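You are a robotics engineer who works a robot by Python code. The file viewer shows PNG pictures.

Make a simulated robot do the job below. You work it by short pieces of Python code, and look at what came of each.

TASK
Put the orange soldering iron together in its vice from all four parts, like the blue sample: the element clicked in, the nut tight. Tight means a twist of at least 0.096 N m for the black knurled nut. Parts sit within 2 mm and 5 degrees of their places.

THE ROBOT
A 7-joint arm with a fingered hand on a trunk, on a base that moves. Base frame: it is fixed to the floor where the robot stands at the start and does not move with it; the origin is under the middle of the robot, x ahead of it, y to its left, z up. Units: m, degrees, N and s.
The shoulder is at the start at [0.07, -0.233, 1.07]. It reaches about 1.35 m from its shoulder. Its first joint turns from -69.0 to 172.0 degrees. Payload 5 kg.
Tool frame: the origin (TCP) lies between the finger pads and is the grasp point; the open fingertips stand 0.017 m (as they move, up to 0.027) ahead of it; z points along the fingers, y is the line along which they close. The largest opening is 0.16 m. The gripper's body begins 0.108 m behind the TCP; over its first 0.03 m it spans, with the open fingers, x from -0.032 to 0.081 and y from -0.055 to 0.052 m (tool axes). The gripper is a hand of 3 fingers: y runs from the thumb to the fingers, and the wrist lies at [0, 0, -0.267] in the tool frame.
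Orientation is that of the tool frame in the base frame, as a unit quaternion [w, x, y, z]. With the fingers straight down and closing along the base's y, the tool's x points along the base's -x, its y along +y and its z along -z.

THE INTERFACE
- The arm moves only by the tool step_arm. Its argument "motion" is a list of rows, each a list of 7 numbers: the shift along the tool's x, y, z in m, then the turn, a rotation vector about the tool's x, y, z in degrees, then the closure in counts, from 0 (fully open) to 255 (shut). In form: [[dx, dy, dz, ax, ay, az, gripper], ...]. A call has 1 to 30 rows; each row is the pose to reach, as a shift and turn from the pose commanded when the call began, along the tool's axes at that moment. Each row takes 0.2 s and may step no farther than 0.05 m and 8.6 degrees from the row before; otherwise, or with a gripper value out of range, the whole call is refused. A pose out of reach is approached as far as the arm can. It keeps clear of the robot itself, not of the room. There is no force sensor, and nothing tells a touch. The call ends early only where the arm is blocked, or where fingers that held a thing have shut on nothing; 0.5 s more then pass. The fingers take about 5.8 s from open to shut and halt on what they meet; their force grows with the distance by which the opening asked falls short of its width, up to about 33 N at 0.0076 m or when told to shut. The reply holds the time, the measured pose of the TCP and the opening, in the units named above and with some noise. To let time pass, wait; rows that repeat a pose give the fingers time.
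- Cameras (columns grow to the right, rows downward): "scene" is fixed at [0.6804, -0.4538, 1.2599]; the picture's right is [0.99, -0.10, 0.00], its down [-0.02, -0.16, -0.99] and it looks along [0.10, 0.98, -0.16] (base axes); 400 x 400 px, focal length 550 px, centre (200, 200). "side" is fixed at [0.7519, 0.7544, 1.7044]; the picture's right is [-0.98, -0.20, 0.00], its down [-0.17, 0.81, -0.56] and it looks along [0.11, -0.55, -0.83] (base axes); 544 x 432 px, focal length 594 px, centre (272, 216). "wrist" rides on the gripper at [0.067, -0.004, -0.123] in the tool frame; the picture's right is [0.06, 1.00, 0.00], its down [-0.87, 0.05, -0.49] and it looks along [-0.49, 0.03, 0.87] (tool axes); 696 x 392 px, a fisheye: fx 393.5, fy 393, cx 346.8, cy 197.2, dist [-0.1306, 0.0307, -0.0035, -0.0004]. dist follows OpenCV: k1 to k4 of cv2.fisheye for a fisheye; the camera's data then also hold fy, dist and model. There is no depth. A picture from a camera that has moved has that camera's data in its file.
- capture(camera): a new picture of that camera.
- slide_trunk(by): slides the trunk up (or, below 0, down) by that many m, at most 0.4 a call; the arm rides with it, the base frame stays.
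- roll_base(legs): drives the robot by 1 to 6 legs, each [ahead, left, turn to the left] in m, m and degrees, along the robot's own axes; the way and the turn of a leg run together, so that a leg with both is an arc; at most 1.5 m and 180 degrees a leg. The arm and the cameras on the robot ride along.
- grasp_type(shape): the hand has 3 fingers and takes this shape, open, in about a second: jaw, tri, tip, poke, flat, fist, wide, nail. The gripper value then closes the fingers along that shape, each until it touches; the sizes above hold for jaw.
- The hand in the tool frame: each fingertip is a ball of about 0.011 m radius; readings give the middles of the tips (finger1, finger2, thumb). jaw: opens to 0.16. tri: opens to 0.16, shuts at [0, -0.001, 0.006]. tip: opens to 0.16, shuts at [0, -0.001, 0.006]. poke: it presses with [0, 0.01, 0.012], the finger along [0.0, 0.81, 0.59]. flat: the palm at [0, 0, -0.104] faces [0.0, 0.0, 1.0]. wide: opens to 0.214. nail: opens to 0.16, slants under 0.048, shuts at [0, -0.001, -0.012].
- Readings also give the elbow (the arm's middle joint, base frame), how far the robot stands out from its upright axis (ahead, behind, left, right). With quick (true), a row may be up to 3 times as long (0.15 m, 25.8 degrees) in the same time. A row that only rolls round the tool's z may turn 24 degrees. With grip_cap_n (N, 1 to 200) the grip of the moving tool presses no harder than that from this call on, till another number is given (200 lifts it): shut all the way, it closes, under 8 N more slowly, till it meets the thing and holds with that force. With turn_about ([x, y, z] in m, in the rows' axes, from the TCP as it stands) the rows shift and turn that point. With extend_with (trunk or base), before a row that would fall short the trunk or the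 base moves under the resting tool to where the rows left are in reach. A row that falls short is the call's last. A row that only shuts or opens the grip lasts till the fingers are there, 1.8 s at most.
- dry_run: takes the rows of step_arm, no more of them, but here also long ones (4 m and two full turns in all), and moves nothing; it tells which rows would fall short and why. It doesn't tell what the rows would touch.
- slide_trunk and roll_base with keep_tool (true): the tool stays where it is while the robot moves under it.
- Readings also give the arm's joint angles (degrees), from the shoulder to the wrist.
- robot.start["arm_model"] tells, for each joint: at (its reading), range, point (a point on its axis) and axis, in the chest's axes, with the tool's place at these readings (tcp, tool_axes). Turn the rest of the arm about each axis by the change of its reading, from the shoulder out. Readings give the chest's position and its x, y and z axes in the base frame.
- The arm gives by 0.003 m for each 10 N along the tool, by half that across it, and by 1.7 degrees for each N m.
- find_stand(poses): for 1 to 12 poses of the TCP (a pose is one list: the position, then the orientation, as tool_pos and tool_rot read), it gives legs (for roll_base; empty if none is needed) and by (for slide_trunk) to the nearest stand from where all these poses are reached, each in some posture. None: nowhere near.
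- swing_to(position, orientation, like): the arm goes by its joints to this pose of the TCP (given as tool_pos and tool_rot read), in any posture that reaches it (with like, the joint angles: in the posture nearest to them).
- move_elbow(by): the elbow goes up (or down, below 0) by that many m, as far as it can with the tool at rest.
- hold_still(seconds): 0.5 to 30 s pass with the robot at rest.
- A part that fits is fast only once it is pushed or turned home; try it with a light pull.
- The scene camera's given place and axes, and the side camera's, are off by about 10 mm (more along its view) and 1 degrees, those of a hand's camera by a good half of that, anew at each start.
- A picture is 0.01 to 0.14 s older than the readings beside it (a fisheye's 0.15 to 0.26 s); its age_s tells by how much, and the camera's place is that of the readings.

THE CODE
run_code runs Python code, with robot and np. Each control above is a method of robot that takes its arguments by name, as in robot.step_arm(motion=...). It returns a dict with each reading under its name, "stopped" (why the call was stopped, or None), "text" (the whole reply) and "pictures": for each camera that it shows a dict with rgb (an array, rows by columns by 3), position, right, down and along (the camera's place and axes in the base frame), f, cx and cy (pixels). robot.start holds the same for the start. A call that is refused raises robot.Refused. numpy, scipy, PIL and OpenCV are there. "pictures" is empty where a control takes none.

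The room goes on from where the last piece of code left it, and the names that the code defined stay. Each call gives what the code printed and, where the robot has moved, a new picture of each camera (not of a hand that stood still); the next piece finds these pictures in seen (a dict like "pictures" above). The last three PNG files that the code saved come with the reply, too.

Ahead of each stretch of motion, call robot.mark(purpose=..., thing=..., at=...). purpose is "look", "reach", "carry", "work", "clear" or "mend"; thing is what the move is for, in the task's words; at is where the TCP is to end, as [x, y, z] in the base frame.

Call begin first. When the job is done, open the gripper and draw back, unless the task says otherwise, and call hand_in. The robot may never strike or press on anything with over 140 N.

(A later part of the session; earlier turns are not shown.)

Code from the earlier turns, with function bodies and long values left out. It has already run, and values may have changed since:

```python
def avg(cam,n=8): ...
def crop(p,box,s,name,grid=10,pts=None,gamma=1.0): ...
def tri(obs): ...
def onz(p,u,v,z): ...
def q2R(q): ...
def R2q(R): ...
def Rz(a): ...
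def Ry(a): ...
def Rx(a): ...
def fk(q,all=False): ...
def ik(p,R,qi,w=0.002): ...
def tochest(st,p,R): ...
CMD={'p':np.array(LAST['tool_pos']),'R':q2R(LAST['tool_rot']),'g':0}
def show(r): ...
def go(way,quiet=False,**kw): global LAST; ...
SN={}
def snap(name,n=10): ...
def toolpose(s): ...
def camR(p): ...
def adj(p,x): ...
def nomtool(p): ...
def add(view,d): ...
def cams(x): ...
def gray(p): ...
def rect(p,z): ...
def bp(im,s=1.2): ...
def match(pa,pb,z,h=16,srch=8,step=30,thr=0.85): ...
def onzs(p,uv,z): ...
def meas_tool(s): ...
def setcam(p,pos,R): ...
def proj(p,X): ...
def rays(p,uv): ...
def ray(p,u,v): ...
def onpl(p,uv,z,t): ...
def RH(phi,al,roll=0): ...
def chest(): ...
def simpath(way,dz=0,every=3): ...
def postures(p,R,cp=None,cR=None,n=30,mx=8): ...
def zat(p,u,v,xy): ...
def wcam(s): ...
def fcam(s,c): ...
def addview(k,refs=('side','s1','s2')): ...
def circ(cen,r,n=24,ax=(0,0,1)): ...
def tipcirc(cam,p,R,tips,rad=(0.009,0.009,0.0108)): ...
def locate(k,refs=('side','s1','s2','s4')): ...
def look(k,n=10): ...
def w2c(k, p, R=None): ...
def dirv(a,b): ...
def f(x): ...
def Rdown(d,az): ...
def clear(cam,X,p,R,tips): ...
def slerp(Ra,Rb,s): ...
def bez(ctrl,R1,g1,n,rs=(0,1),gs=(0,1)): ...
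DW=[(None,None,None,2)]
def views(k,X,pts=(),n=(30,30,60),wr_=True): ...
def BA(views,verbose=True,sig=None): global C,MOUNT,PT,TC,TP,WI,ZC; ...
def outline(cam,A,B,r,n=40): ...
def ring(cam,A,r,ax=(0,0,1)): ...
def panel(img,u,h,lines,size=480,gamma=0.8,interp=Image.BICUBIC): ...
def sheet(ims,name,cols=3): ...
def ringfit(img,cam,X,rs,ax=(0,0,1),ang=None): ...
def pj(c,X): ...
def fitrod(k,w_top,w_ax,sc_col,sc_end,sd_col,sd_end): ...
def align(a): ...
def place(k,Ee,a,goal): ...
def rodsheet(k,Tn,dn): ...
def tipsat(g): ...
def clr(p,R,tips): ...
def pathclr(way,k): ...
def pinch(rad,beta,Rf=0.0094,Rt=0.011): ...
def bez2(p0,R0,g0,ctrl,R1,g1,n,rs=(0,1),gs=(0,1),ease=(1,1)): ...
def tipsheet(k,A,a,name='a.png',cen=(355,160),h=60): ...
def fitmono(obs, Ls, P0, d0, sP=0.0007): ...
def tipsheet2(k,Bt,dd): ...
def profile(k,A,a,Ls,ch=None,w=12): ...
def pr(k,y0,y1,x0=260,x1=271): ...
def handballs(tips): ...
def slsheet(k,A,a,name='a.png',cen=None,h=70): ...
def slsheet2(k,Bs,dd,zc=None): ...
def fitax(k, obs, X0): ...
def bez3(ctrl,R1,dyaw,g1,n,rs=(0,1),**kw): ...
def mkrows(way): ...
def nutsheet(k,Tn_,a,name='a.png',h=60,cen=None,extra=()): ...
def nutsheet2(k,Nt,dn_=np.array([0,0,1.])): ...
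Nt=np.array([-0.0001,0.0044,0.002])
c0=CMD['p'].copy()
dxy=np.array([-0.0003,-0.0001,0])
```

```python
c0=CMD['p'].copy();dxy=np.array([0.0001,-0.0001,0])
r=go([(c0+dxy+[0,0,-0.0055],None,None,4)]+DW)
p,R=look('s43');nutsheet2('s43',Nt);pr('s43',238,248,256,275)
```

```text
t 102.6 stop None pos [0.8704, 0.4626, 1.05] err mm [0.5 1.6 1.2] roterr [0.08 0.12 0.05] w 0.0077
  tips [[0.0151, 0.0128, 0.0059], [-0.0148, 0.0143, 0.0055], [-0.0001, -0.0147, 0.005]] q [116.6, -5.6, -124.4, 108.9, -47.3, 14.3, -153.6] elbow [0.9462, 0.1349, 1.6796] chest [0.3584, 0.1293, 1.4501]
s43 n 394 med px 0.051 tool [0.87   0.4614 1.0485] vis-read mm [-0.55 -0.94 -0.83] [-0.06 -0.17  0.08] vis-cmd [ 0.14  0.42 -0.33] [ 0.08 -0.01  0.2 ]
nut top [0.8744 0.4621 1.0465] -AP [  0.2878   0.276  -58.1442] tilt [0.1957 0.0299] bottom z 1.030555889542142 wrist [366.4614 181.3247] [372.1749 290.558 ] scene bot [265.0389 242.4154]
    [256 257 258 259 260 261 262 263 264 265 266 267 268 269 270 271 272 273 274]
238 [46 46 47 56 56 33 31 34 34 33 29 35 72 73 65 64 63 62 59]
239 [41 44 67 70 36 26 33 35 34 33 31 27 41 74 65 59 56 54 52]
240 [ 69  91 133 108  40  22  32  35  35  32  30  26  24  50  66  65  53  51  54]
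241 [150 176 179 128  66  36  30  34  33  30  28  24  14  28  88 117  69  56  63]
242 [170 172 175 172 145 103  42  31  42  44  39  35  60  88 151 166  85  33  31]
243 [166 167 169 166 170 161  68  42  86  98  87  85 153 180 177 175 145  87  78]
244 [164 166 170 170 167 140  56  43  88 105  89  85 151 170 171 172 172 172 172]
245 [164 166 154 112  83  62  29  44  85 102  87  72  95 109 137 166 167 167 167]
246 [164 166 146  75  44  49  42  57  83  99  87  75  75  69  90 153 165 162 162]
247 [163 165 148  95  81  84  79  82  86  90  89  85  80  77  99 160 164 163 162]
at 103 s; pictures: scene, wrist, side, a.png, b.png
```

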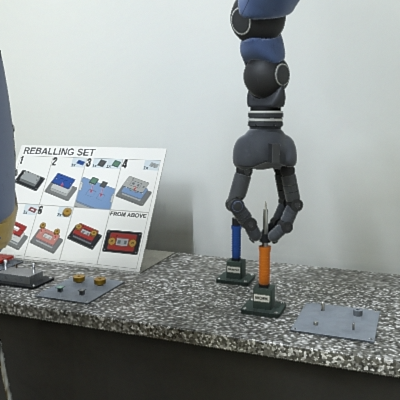

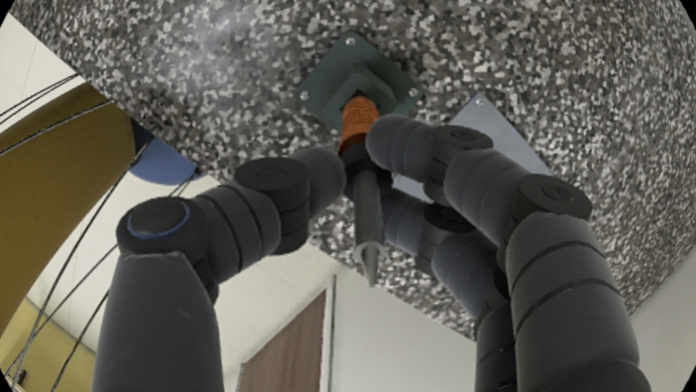

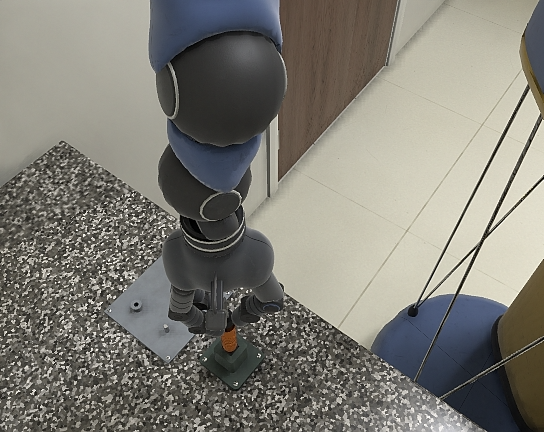

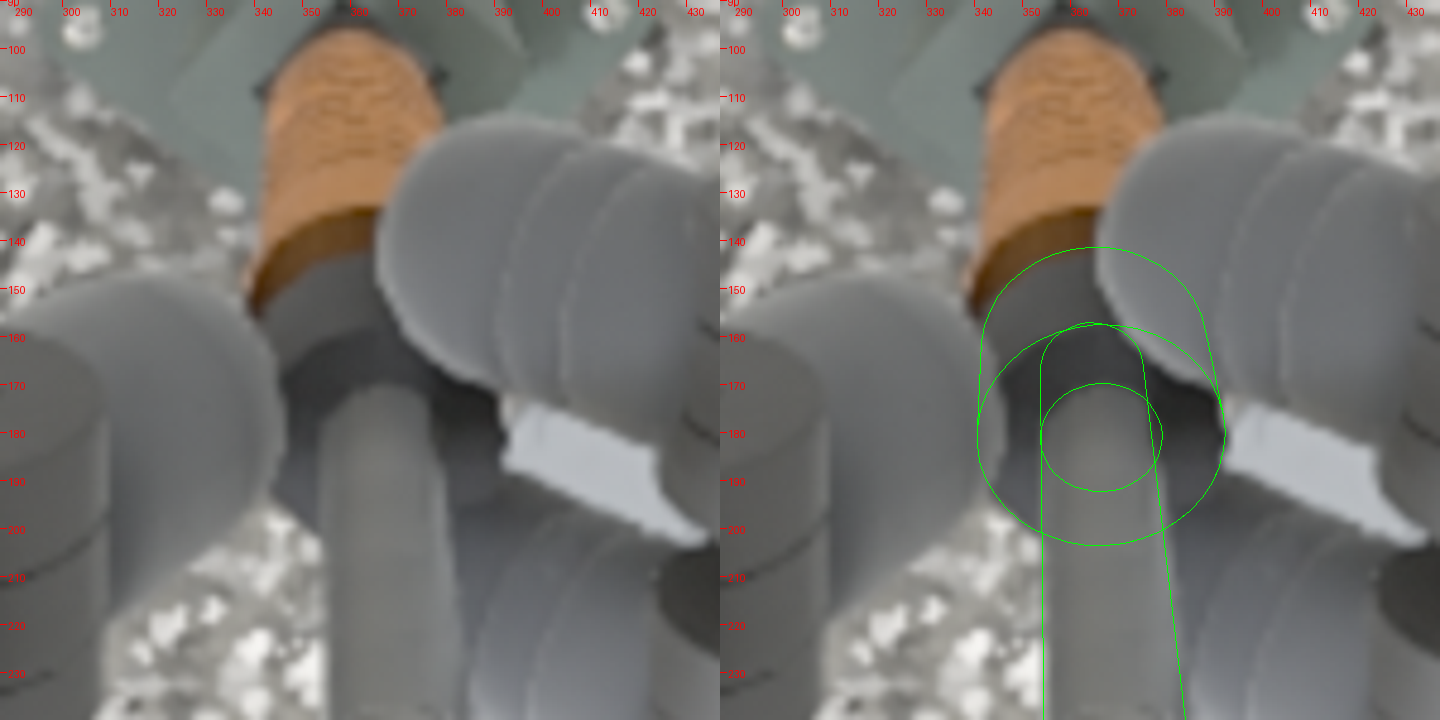

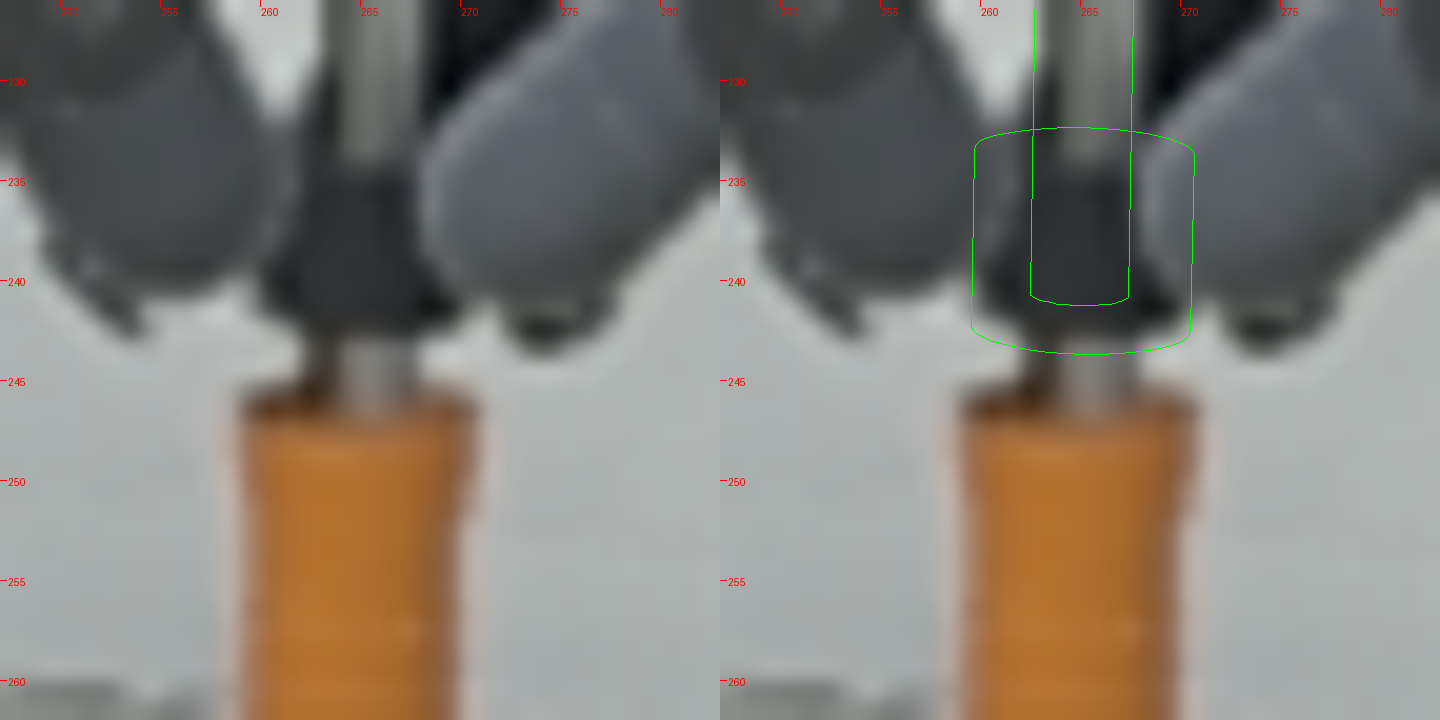

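```python
c0=CMD['p'].copy()
r=go([(c0+[-0.0001,0,-0.0045],None,None,4)]+DW)
p,R=look('s44');nutsheet2('s44',Nt);pr('s44',238,248,256,275)
```

```text
t 103.9 stop None pos [0.8689, 0.4629, 1.0463] err mm [-0.9  1.9  2. ] roterr [0.01 0.03 0.3 ] w 0.0069
  tips [[0.015, 0.0134, 0.0069], [-0.015, 0.0144, 0.006], [-0.0001, -0.0147, 0.005]] q [116.3, -5.7, -124.6, 108.9, -47.3, 13.9, -153.6] elbow [0.9489, 0.1339, 1.6767] chest [0.358, 0.1292, 1.4502]
s44 n 388 med px 0.053 tool [0.8693 0.4609 1.0449] vis-read mm [-0.52 -1.78 -0.92] [ 0.08 -0.07 -0.05] vis-cmd [-0.51 -0.07  0.64] [ 0.12 -0.05  0.2 ]
nut top [0.8736 0.4616 1.0429] -AP [ -0.4666  -0.2115 -61.6722] tilt [ 0.1576 -0.0056] bottom z 1.027027878455506 wrist [366.4614 181.3247] [376.4749 299.3756] scene bot [264.642  244.4428]
    [256 257 258 259 260 261 262 263 264 265 266 267 268 269 270 271 272 273 274]
238 [49 46 44 50 66 33 27 31 29 26 32 73 85 72 69 69 71 70 67]
239 [44 43 43 54 65 32 29 31 32 28 27 58 86 70 62 63 64 63 60]
240 [40 39 42 56 48 27 29 31 31 28 23 40 87 69 59 58 56 53 51]
241 [33 39 64 44 20 22 29 30 32 29 24 26 57 61 55 52 46 46 47]
242 [ 59  93 141  88  24  15  26  29  30  28  25  17  20  42  62  47  41  46  47]
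243 [143 179 181 142  91  63  31  31  32  30  27  29  51  82 127  75  42  52  51]
244 [168 172 178 183 188 148  63  55  54  56  55  73 130 163 176 115  56  36  50]
245 [163 166 150 117  91  68  40  68  74  69  72  77  91 112 156 172 134  99 122]
246 [163 164 118  59  35  41  42  67  71  68  69  71  62  58  95 172 170 166 168]
247 [163 165 125  89  79  76  72  75  77  76  75  77  73  66  98 171 168 164 163]
at 104 s; pictures: scene, wrist, side, a.png, b.png
```

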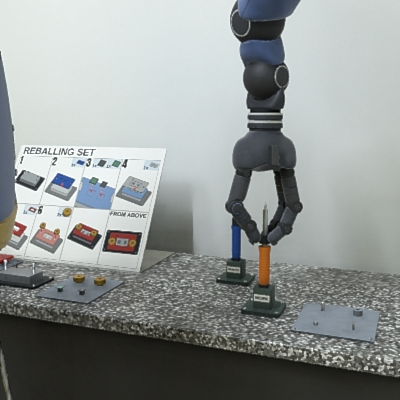

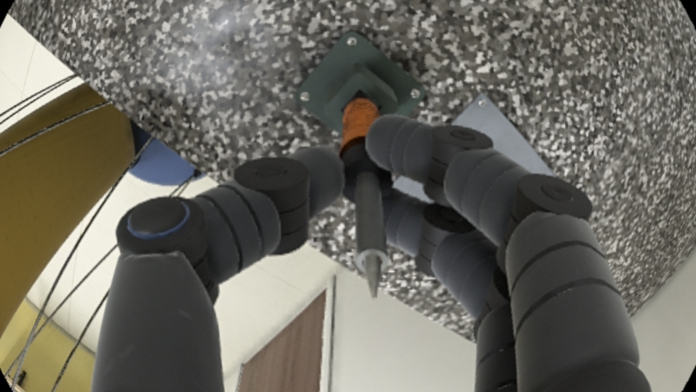

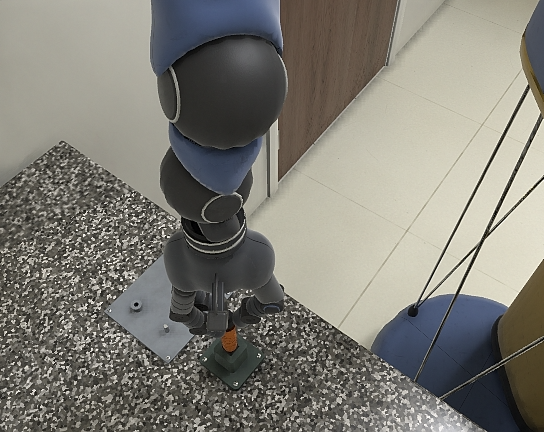

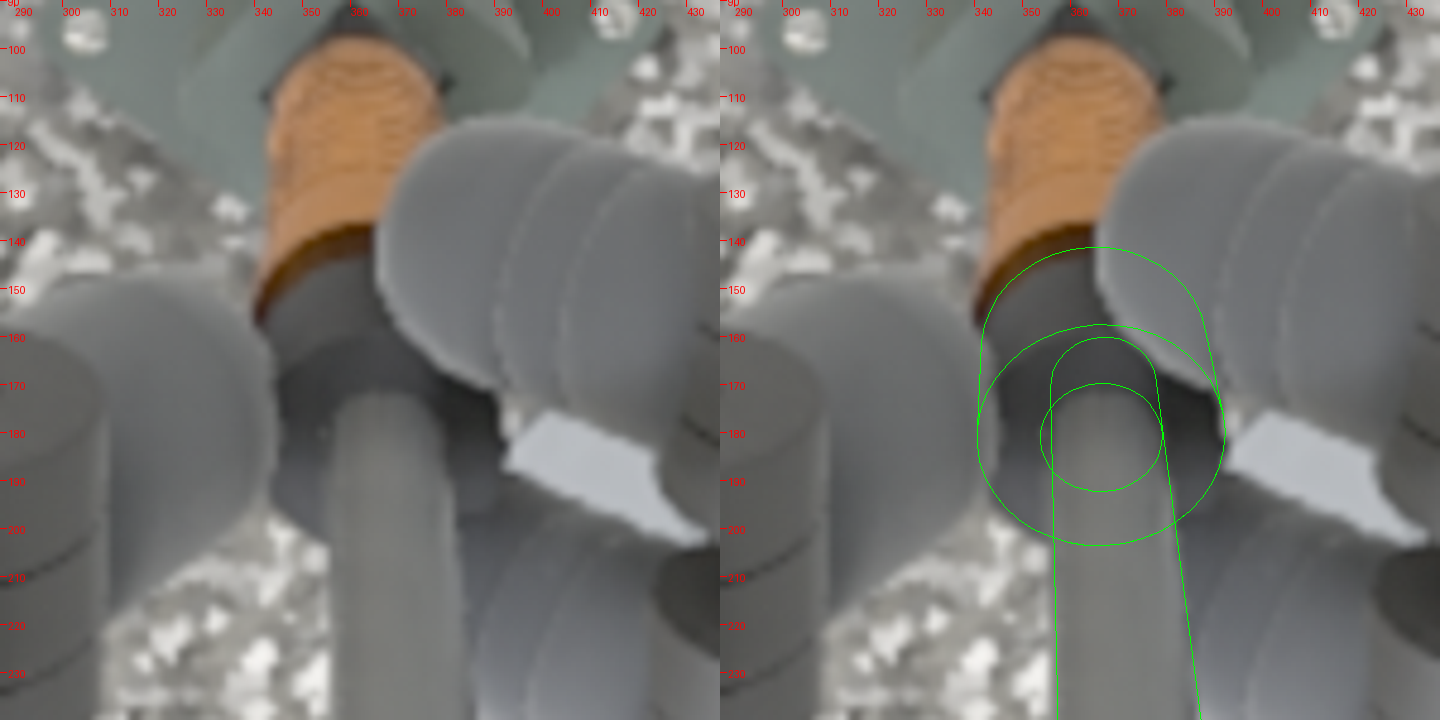

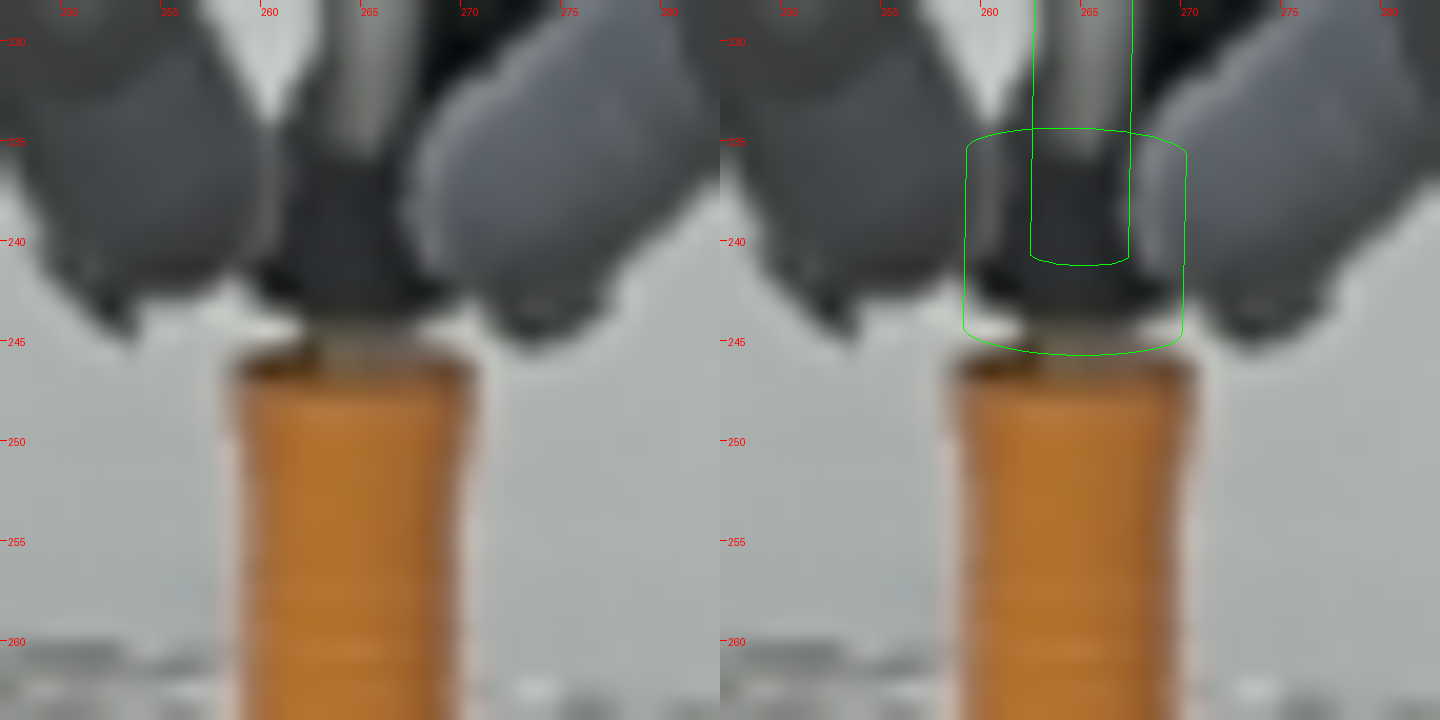

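```python
Nt=np.array([-0.0001,0.0044,0.002])
AXC=(CMD['p']+CMD['R']@Nt)[:2]+[0.0001,0.0];print(AXC)
def yaw_of(R): return np.degrees(np.arctan2(-R[0,1],R[1,1]))
def screw(deg,dz,n,g=None):
    p0,R0=CMD['p'],CMD['R'];z0=(p0+R0@Nt)[2];way=[]
    for i in range(1,n+1):
        RR=Rz(-deg*i/n)@R0;way.append((np.r_[AXC,z0+dz*i/n]-RR@Nt,RR,g,1))
    return way
way=screw(150,-0.0007,18)+DW
t=robot.dry_run(motion=mkrows(screw(320,-0.002,20))[0])['text'];print(t)
robot.mark(purpose='work',thing='nut',at=way[-2][0].tolist())
r=go(way);print(r['joints allow a turn about the tool\'s z of'])
p,R=look('s45');nutsheet2('s45',Nt);pr('s45',238,249,256,275)
```

```text
[0.8742 0.4616]
every row is in reach
fingertips at the last pose, as now bent (base frame): [[0.869, 0.48, 1.036], [0.892, 0.46, 1.036], [0.862, 0.448, 1.038]]
t 108.0 stop None pos [0.8777, 0.4664, 1.0451] err mm [0.  2.  1.5] roterr [0.16 0.08 0.37] w 0.0065
  tips [[0.0153, 0.0126, 0.0062], [-0.0149, 0.015, 0.0061], [-0.0001, -0.0147, 0.005]] q [102.7, 0.9, -109.7, 106.2, -67.7, 6.5, -11.0] elbow [1.0043, 0.0882, 1.5615] chest [0.3584, 0.1286, 1.4505]
[180.0, -170.0]
s45 n 358 med px 0.087 tool [0.8778 0.4651 1.0447] vis-read mm [-0.6  -0.91 -0.16] [-0.05 -0.04  0.27] vis-cmd [0.1  0.74 1.09] [ 0.06 -0.02  0.66]
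nut top [0.8744 0.4623 1.0427] -AP [  0.2814   0.5335 -61.9349] tilt [-0.1468 -0.2584] bottom z 1.02676534947048 wrist [366.4614 181.3247] [376.2079 300.26  ] scene bot [265.0146 244.4671]
    [256 257 258 259 260 261 262 263 264 265 266 267 268 269 270 271 272 273 274]
238 [26 23 21 27 48 53 40 38 35 43 43 47 53 59 59 54 60 56 75]
239 [23 21 22 39 33 64 57 48 38 38 39 51 54 53 51 54 52 54 69]
240 [25 33 67 92 39 33 56 57 46 42 42 46 47 48 51 50 49 53 70]
241 [ 32  82 147 121  44  16  32  49  43  37  36  38  43  49  47  46  49  54  66]
242 [ 42 116 177 125  38  12  23  44  56  57  50  48  51  43  43  45  48  64  98]
243 [ 93 120 174 146  92  60  26  24  46  56  48  42  42  43  45  44  63 123 185]
244 [164 167 175 176 186 143  56  20  29  33  29  29  35  46  49  67 121 170 174]
245 [161 164 165 114  85  64  32  22  32  42  31  26  24  29  37 103 182 173 165]
246 [158 161 157  85  39  39  43  35  36  46  36  31  34  53  39  83 165 166 163]
247 [158 162 159 100  86  85  85  69  59  64  63  59  60  77  83 138 168 164 162]
248 [158 162 165  99  84  89  88  82  80  85  82  77  68  67  91 166 168 162 162]
at 108 s; pictures: scene, wrist, side, a.png, b.png
```

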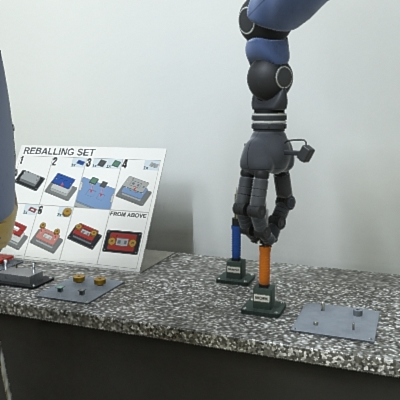

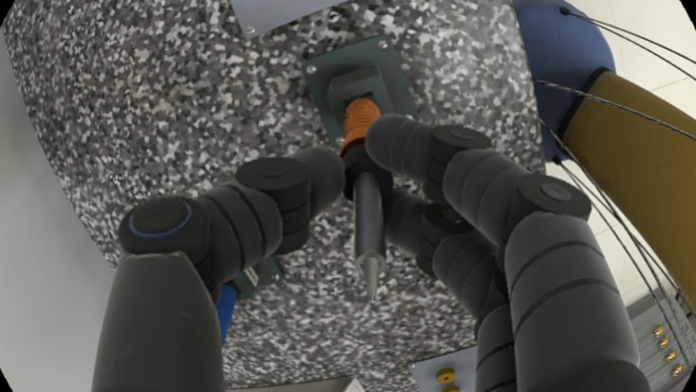

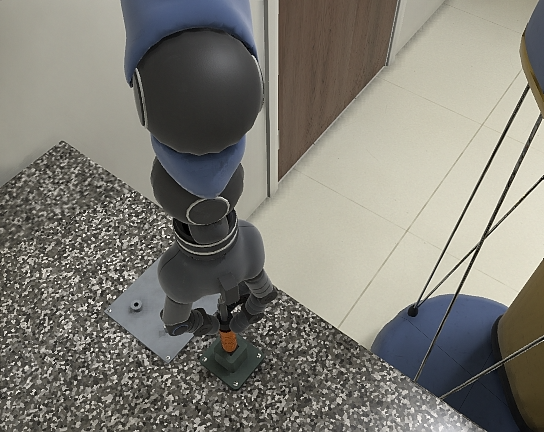

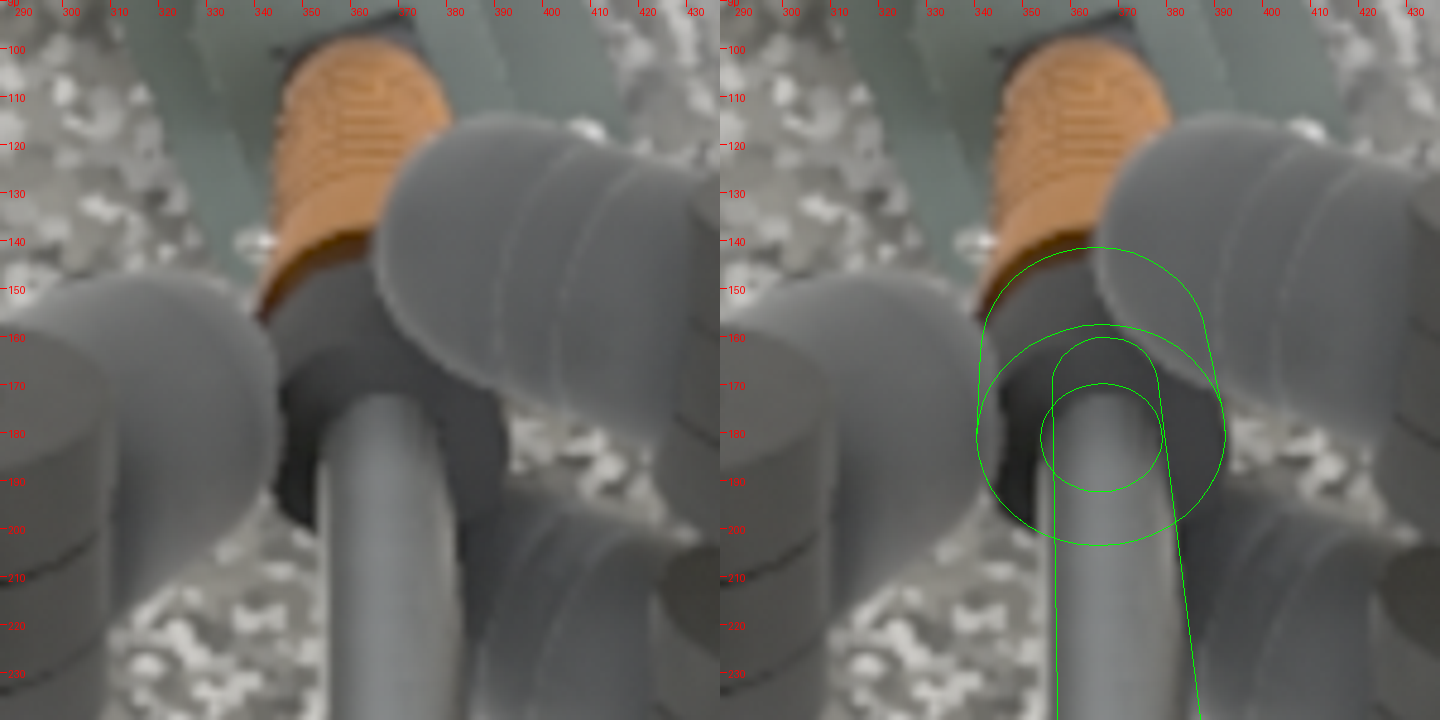

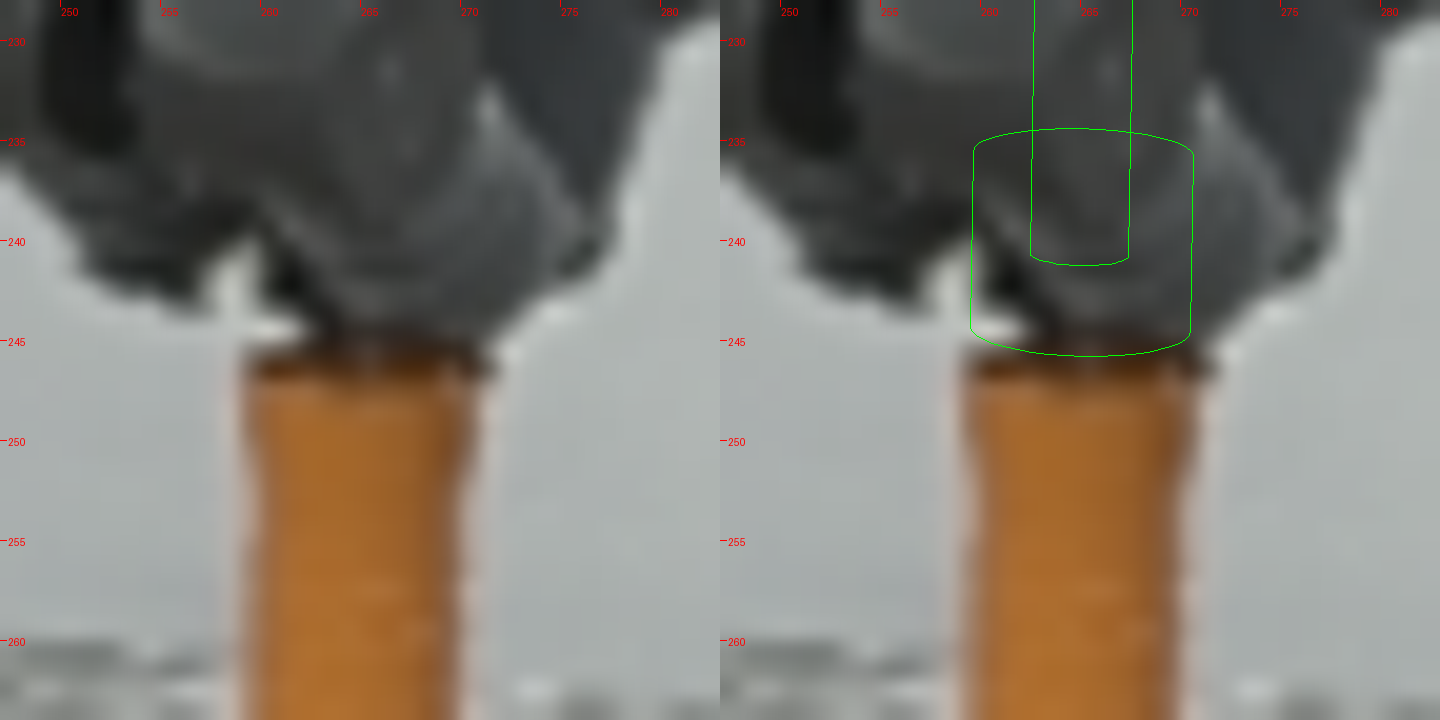

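```python
way=screw(172,-0.0003,21)+DW
robot.mark(purpose='work',thing='nut',at=way[-2][0].tolist())
r=go(way);print(r['joints allow a turn about the tool\'s z of'])
p,R=look('s46');nutsheet2('s46',Nt);pr('s46',238,249,256,275)
```

```text
t 112.7 stop None pos [0.872, 0.4595, 1.0442] err mm [0.8 1.  0.9] roterr [-0.   -0.01 -0.13] w 0.0065
  tips [[0.0153, 0.0126, 0.0062], [-0.0149, 0.015, 0.0061], [-0.0001, -0.0147, 0.005]] q [99.8, 1.9, -106.4, 106.7, -72.0, 4.8, 161.3] elbow [1.0129, 0.0792, 1.5358] chest [0.3586, 0.1291, 1.4501]
[10.0, -330.0]
s46 n 418 med px 0.076 tool [0.8713 0.4589 1.0437] vis-read mm [-0.16 -0.71 -0.07] [ 0.03 -0.15  0.33] vis-cmd [0.05 0.46 0.37] [ 0.1  -0.1   0.17]
nut top [0.8743 0.4621 1.0417] -AP [  0.1917   0.304  -62.9356] tilt [-0.0032  0.118 ] bottom z 1.0257644630486626 wrist [366.4614 181.3247] [373.3464 303.8065] scene bot [264.97   245.0677]
    [256 257 258 259 260 261 262 263 264 265 266 267 268 269 270 271 272 273 274]
238 [45 43 45 45 45 47 51 53 56 70 48 22 20 22 29 37 37 42 44]
239 [46 45 45 45 47 48 50 52 56 70 51 25 21 21 30 36 35 40 43]
240 [49 47 46 46 46 48 51 52 61 78 53 26 22 21 34 59 35 35 39]
241 [ 52  49  47  46  47  48  50  55  66  73  35  21  23  19  62 138  79  37  37]
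242 [ 52  50  50  47  47  49  54  63  74  57  26  23  24  17  86 197 143  61  39]
243 [ 45  51  65  53  50  54  65  72  64  33  21  24  21  18  90 191 140  66  30]
244 [ 29  37  56  52  57  67  84  64  32  23  23  23  22  57 129 186 175 141 103]
245 [ 22  23  30  32  40  54  37  28  30  46  30  21  40  99 150 178 172 169 173]
246 [ 75  63  55  30  32  37  29  27  33  52  33  29  31  46  73 131 164 166 168]
247 [166 154 137  65  46  46  50  51  51  54  53  58  60  57  71 129 163 162 163]
248 [161 163 164  87  61  58  59  67  70  73  73  77  79  73  85 142 164 162 161]
at 113 s; pictures: scene, wrist, side, a.png, b.png
```

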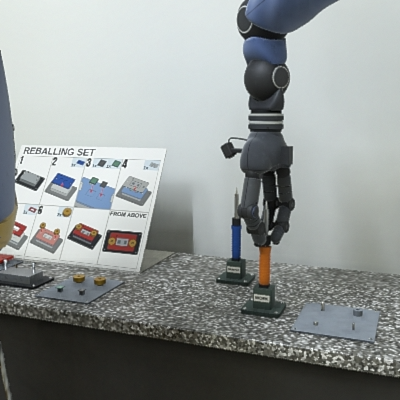

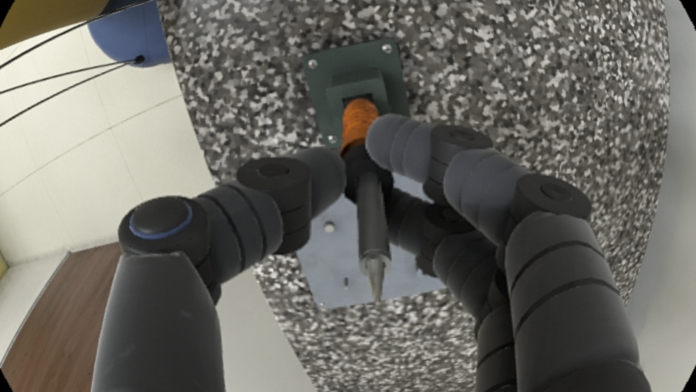

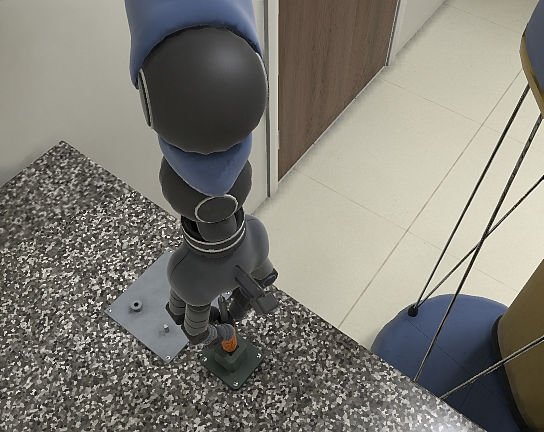

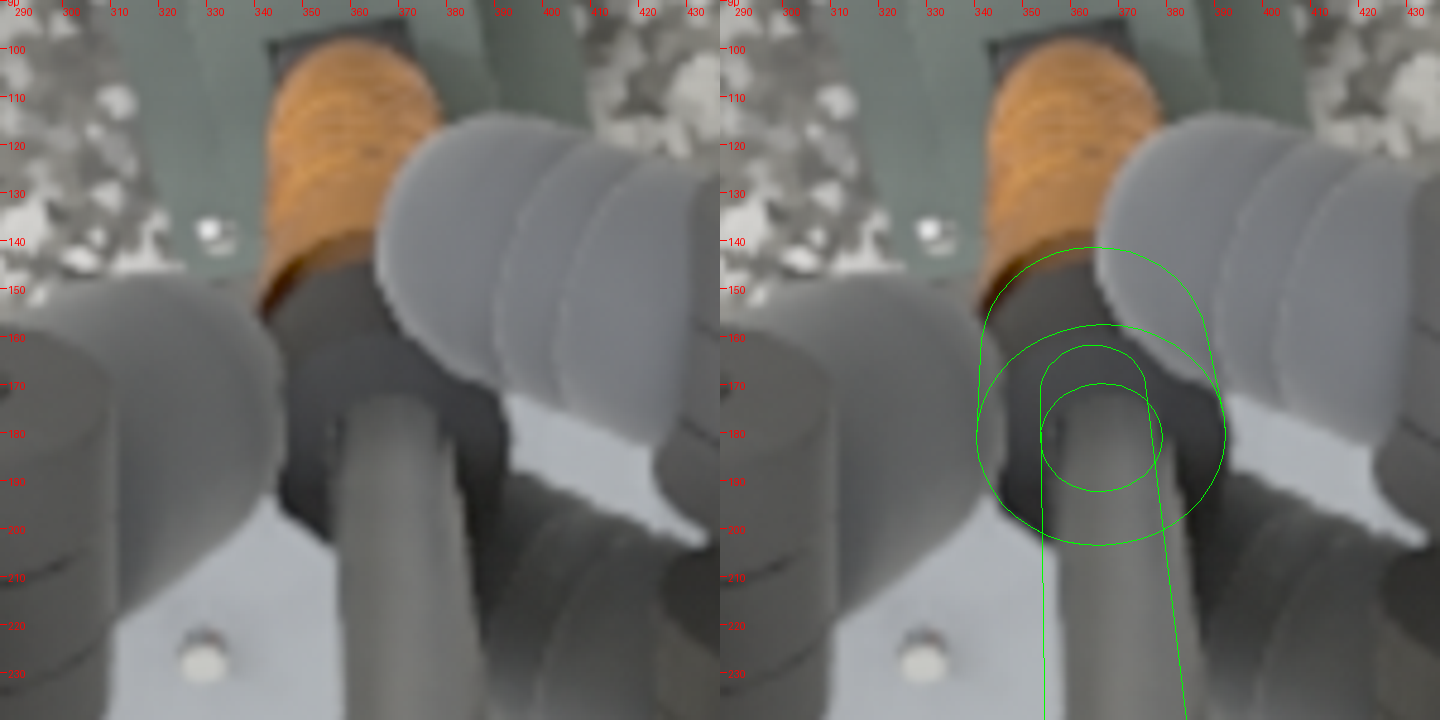

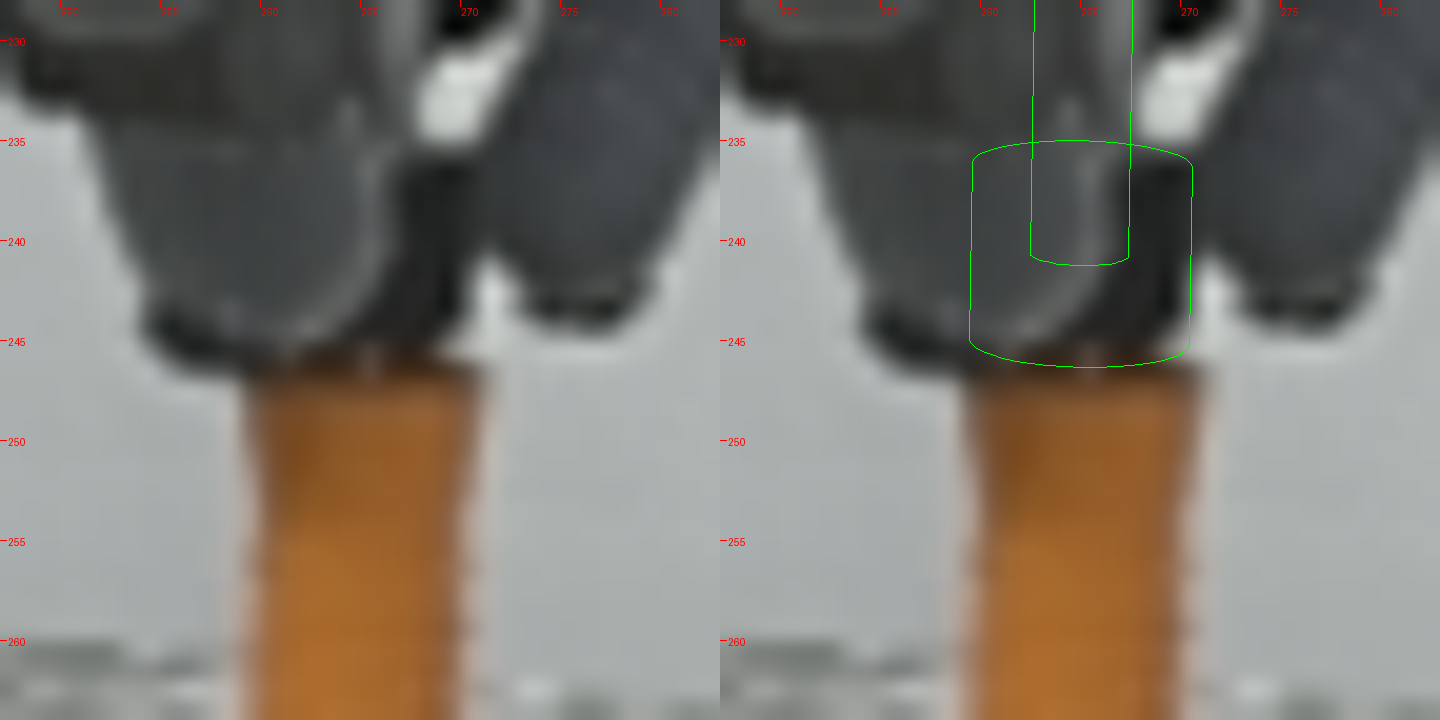

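```python
def screw(deg,dz,n,g=None,ease=0.0):
    p0,R0=CMD['p'],CMD['R'];z0=(p0+R0@Nt)[2];way=[]
    for i in range(1,n+1):
        t=i/n;t=(1-ease)*t+ease*(3*t*t-2*t**3)
        RR=Rz(-deg*t)@R0;way.append((np.r_[AXC,z0+dz*t]-RR@Nt,RR,g,1))
    return way
way=[(None,None,219,1)]+screw(-322,-0.0015,18,ease=0.4)+DW
t=robot.dry_run(motion=mkrows(way)[0])['text'];assert t.startswith('every'),t
robot.mark(purpose='reach',thing='nut',at=way[-2][0].tolist())
r=go(way,quick=True)
p,R=look('s47');nutsheet2('s47',Nt-[0,0,0.0025]);pr('s47',233,249,256,275)
```

```text
t 117.9 stop None pos [0.8711, 0.463, 1.0412] err mm [ 1.2  2.  -0.6] roterr [-0.09  0.26  0.21] w 0.0212
  tips [[0.015, 0.0218, 0.0058], [-0.0146, 0.0218, 0.0064], [0.0, -0.0235, 0.0045]] q [119.9, -8.7, -129.4, 109.1, -40.2, 15.6, -151.2] elbow [0.9236, 0.1582, 1.7044] chest [0.3587, 0.1296, 1.4499]
s47 n 370 med px 0.059 tool [0.869  0.4616 1.0403] vis-read mm [-1.92 -0.95 -1.19] [-0.01 -0.3  -0.17] vis-cmd [-0.84  0.65 -1.48] [-0.01 -0.05 -0.03]
nut top [0.8734 0.4623 1.0408] -AP [ -0.6865   0.4856 -63.7965] tilt [0.1557 0.114 ] bottom z 1.0249035959860693 wrist [366.7124 184.4805] [377.2994 315.3558] scene bot [264.4245 245.5304]
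    [256 257 258 259 260 261 262 263 264 265 266 267 268 269 270 271 272 273 274]
233 [175 172 171 175 177 181 171  75  71 101 112  88  32  22  27  30  28  27  27]
234 [175 175 175 177 163 138 110  54  72 100 112  83  32  23  28  28  26  25  51]
235 [159 180 178 141  82  59  49  43  76 104 113  74  31  29  32  22  21  44  96]
236 [132 183 183 115  39  30  41  38  46  59  59  38  26  26  31  15  25  71  99]
237 [ 88 173 188 115  39  27  37  38  36  37  34  32  28  26  31  15  49  97  92]
238 [ 73 163 191 106  31  27  36  39  39  38  36  34  30  26  31  33  88  94  81]
239 [ 66 149 192 107  31  28  37  39  40  38  35  33  30  26  33  36  92  85  76]
240 [ 59 139 191 107  32  29  37  39  39  38  36  33  29  27  35  35  84  78  72]
241 [ 76 175 194 106  32  30  37  39  39  38  36  34  30  28  31  32  84  74  67]
242 [ 95 181 190 102  29  28  37  38  38  38  35  33  29  24  23  21  68  70  63]
243 [148 180 182 112  45  28  35  38  38  37  33  31  27  38  56  51  62  75  58]
244 [172 175 181 162  92  40  34  35  39  39  37  31  40  92 138 138 133 132  82]
245 [169 170 176 123  65  40  25  29  54  67  64  53  62 102 147 175 174 172 148]
246 [163 169 161  78  41  48  37  42  58  75  67  62  57  55  85 159 168 169 172]
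247 [163 166 148  87  75  85  78  80  84  85  80  79  73  65  89 162 165 164 167]
248 [162 164 146  91  79  87  98 100 100  98  93  90  83  70  92 162 165 163 163]
at 118 s; pictures: scene, wrist, side, a.png, b.png
```

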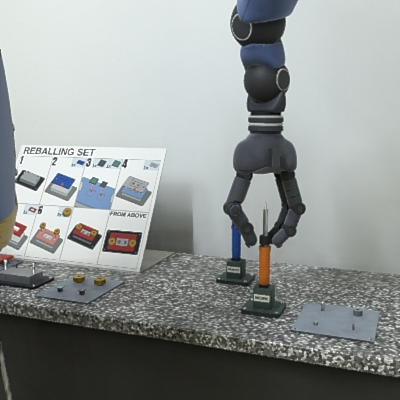

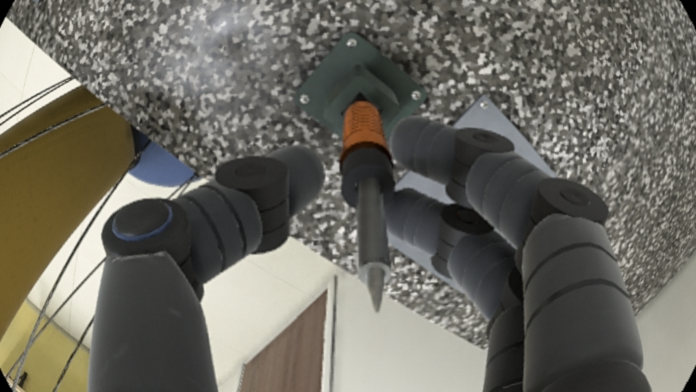

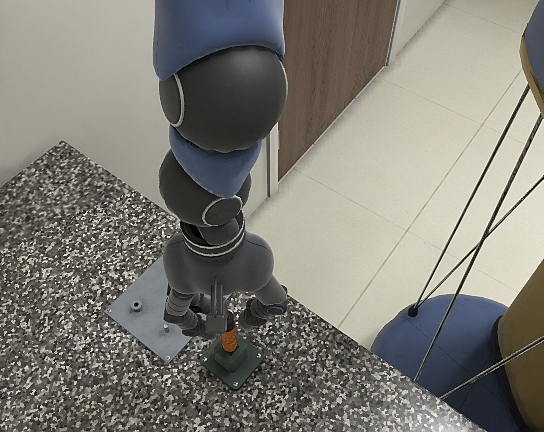

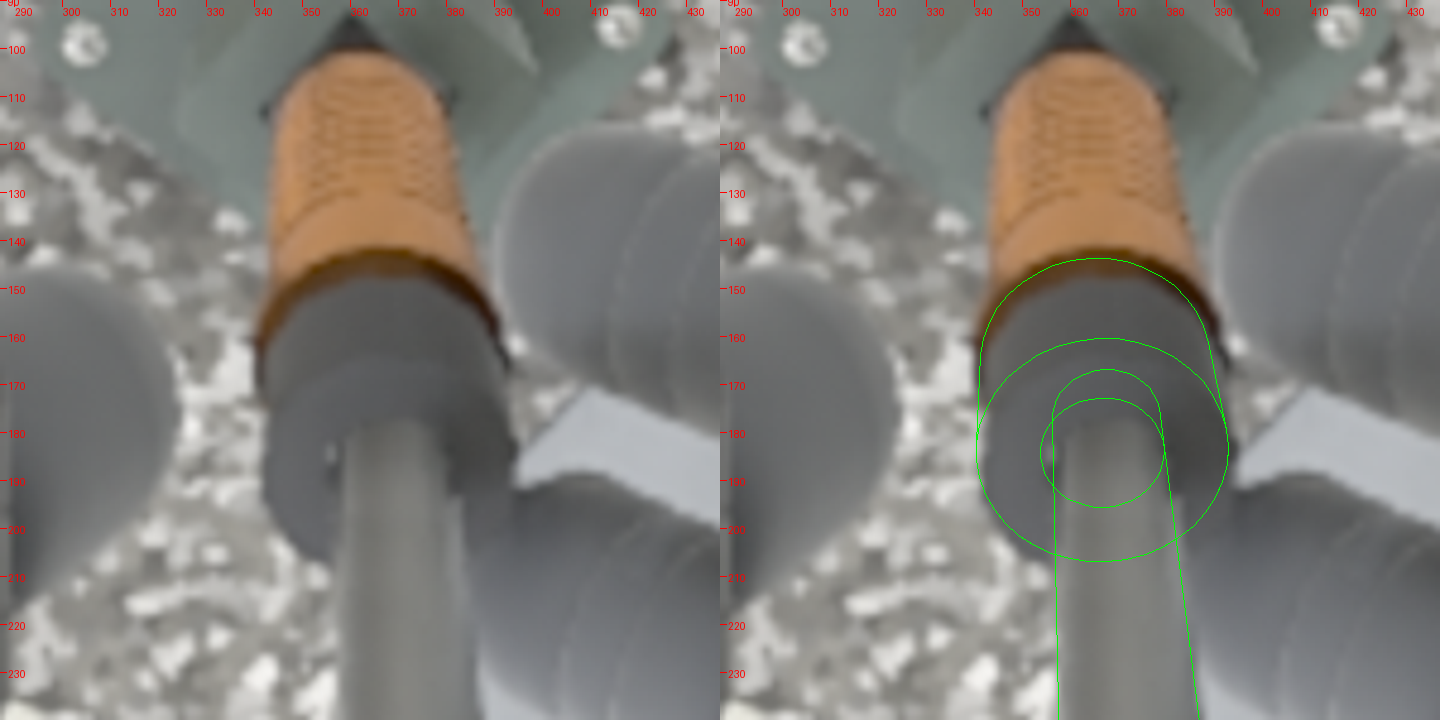

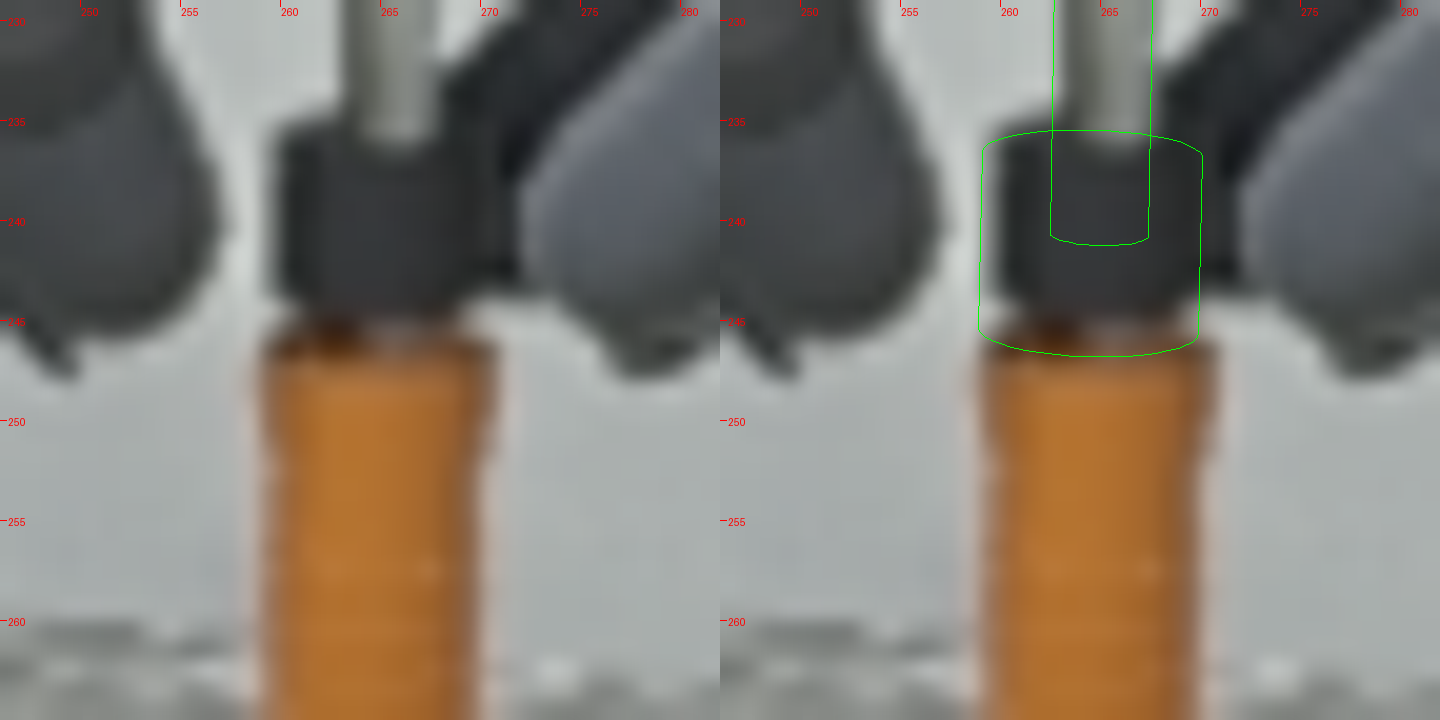

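```python
robot.mark(purpose='work',thing='nut',at=CMD['p'].tolist())
r=go([(CMD['p']+[0.0003,0,0.001],None,None,1),(None,None,255,1),(None,None,255,2)],grip_cap_n=7)
p,R=look('s48')
way=screw(160,-0.0011,19)+DW
robot.mark(purpose='work',thing='nut',at=way[-2][0].tolist())
r=go(way)
p,R=look('s49');pr('s49',233,249,256,275)
def cmp(ks,name='a.png'):
    sheet([panel(SN[k]['wrist'],(364,175),45,[],size=720,gamma=.5) for k in ks],name,2)
    sheet([panel(SN[k]['scene'],(265,241),16,[],size=720,gamma=.7) for k in ks],'b.png',2)
cmp(['s48','s49'])
```

```text
t 119.6 stop None pos [0.8701, 0.4625, 1.0428] err mm [-0.1  1.5  0. ] roterr [ 0.08  0.12 -0.03] w 0.0082
  tips [[0.0146, 0.0152, 0.007], [-0.0151, 0.016, 0.0063], [0.0003, -0.0152, 0.0049]] q [120.0, -8.6, -129.4, 109.2, -40.2, 15.6, -151.1] elbow [0.9218, 0.1551, 1.7066] chest [0.3587, 0.1302, 1.4493]
s48 n 383 med px 0.051 tool [0.87   0.4609 1.0415] vis-read mm [-0.19 -1.76 -0.77] [-0.04 -0.15 -0.  ] vis-cmd [-0.15 -0.07 -1.26] [ 0.06  0.01 -0.02]
t 123.9 stop None pos [0.8783, 0.465, 1.0408] err mm [ 0.2  1.3 -0.9] roterr [0.28 0.03 0.07] w 0.0081
  tips [[0.0156, 0.0146, 0.006], [-0.0151, 0.016, 0.0063], [0.0003, -0.0152, 0.0049]] q [105.3, -0.1, -113.0, 106.8, -63.7, 7.7, 0.6] elbow [0.9959, 0.098, 1.5851] chest [0.3589, 0.1301, 1.4493]
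s49 n 387 med px 0.086 tool [0.8775 0.4639 1.0413] vis-read mm [-0.33 -0.46  0.52] [-0.21 -0.27  0.31] vis-cmd [-0.6   0.11 -0.45] [-0.03 -0.25  0.31]
    [256 257 258 259 260 261 262 263 264 265 266 267 268 269 270 271 272 273 274]
233 [ 59  42  42  44  39  43  47  48  41  36  56 115  53  22  28  31  33  36  38]
234 [ 43  42  44  44  37  46  48  49  43  38  53 105  59  27  25  31  34  35  38]
235 [38 43 46 45 41 49 49 48 41 38 49 82 86 62 34 30 34 36 38]
236 [37 41 46 45 41 49 48 46 40 41 58 68 78 99 73 34 32 37 39]
237 [35 38 45 44 43 44 44 41 39 42 57 60 64 82 86 46 31 36 39]
238 [36 35 44 45 43 42 41 40 40 49 55 57 58 67 73 71 43 34 38]
239 [43 44 40 43 42 41 41 42 45 52 55 59 56 61 65 76 69 38 36]
240 [42 56 42 40 41 41 44 47 53 54 56 54 54 59 59 69 81 41 34]
241 [22 42 60 49 44 41 43 52 53 54 50 51 55 56 54 64 74 39 34]
242 [ 19  68 120  80  53  49  49  65  55  49  49  51  55  53  50  59  65  37  38]
243 [ 63 152 194 114  51  46  46  48  46  48  52  51  50  49  50  61  90  67  42]
244 [102 192 190 155  72  58  68  60  50  48  47  47  48  49  50  93 166 150 107]
245 [111 176 164  86  34  49  71  58  48  49  49  47  51  51  73 144 176 171 174]
246 [164 169 145  63  33  38  47  45  44  50  54  55  59  65  91 163 167 164 167]
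247 [161 165 145  80  65  65  62  51  39  41  43  46  63  77  91 163 166 162 162]
248 [159 164 145  83  64  68  66  65  67  61  47  38  40  63  88 160 164 161 162]
at 124 s; pictures: scene, wrist, side, a.png, b.png
```

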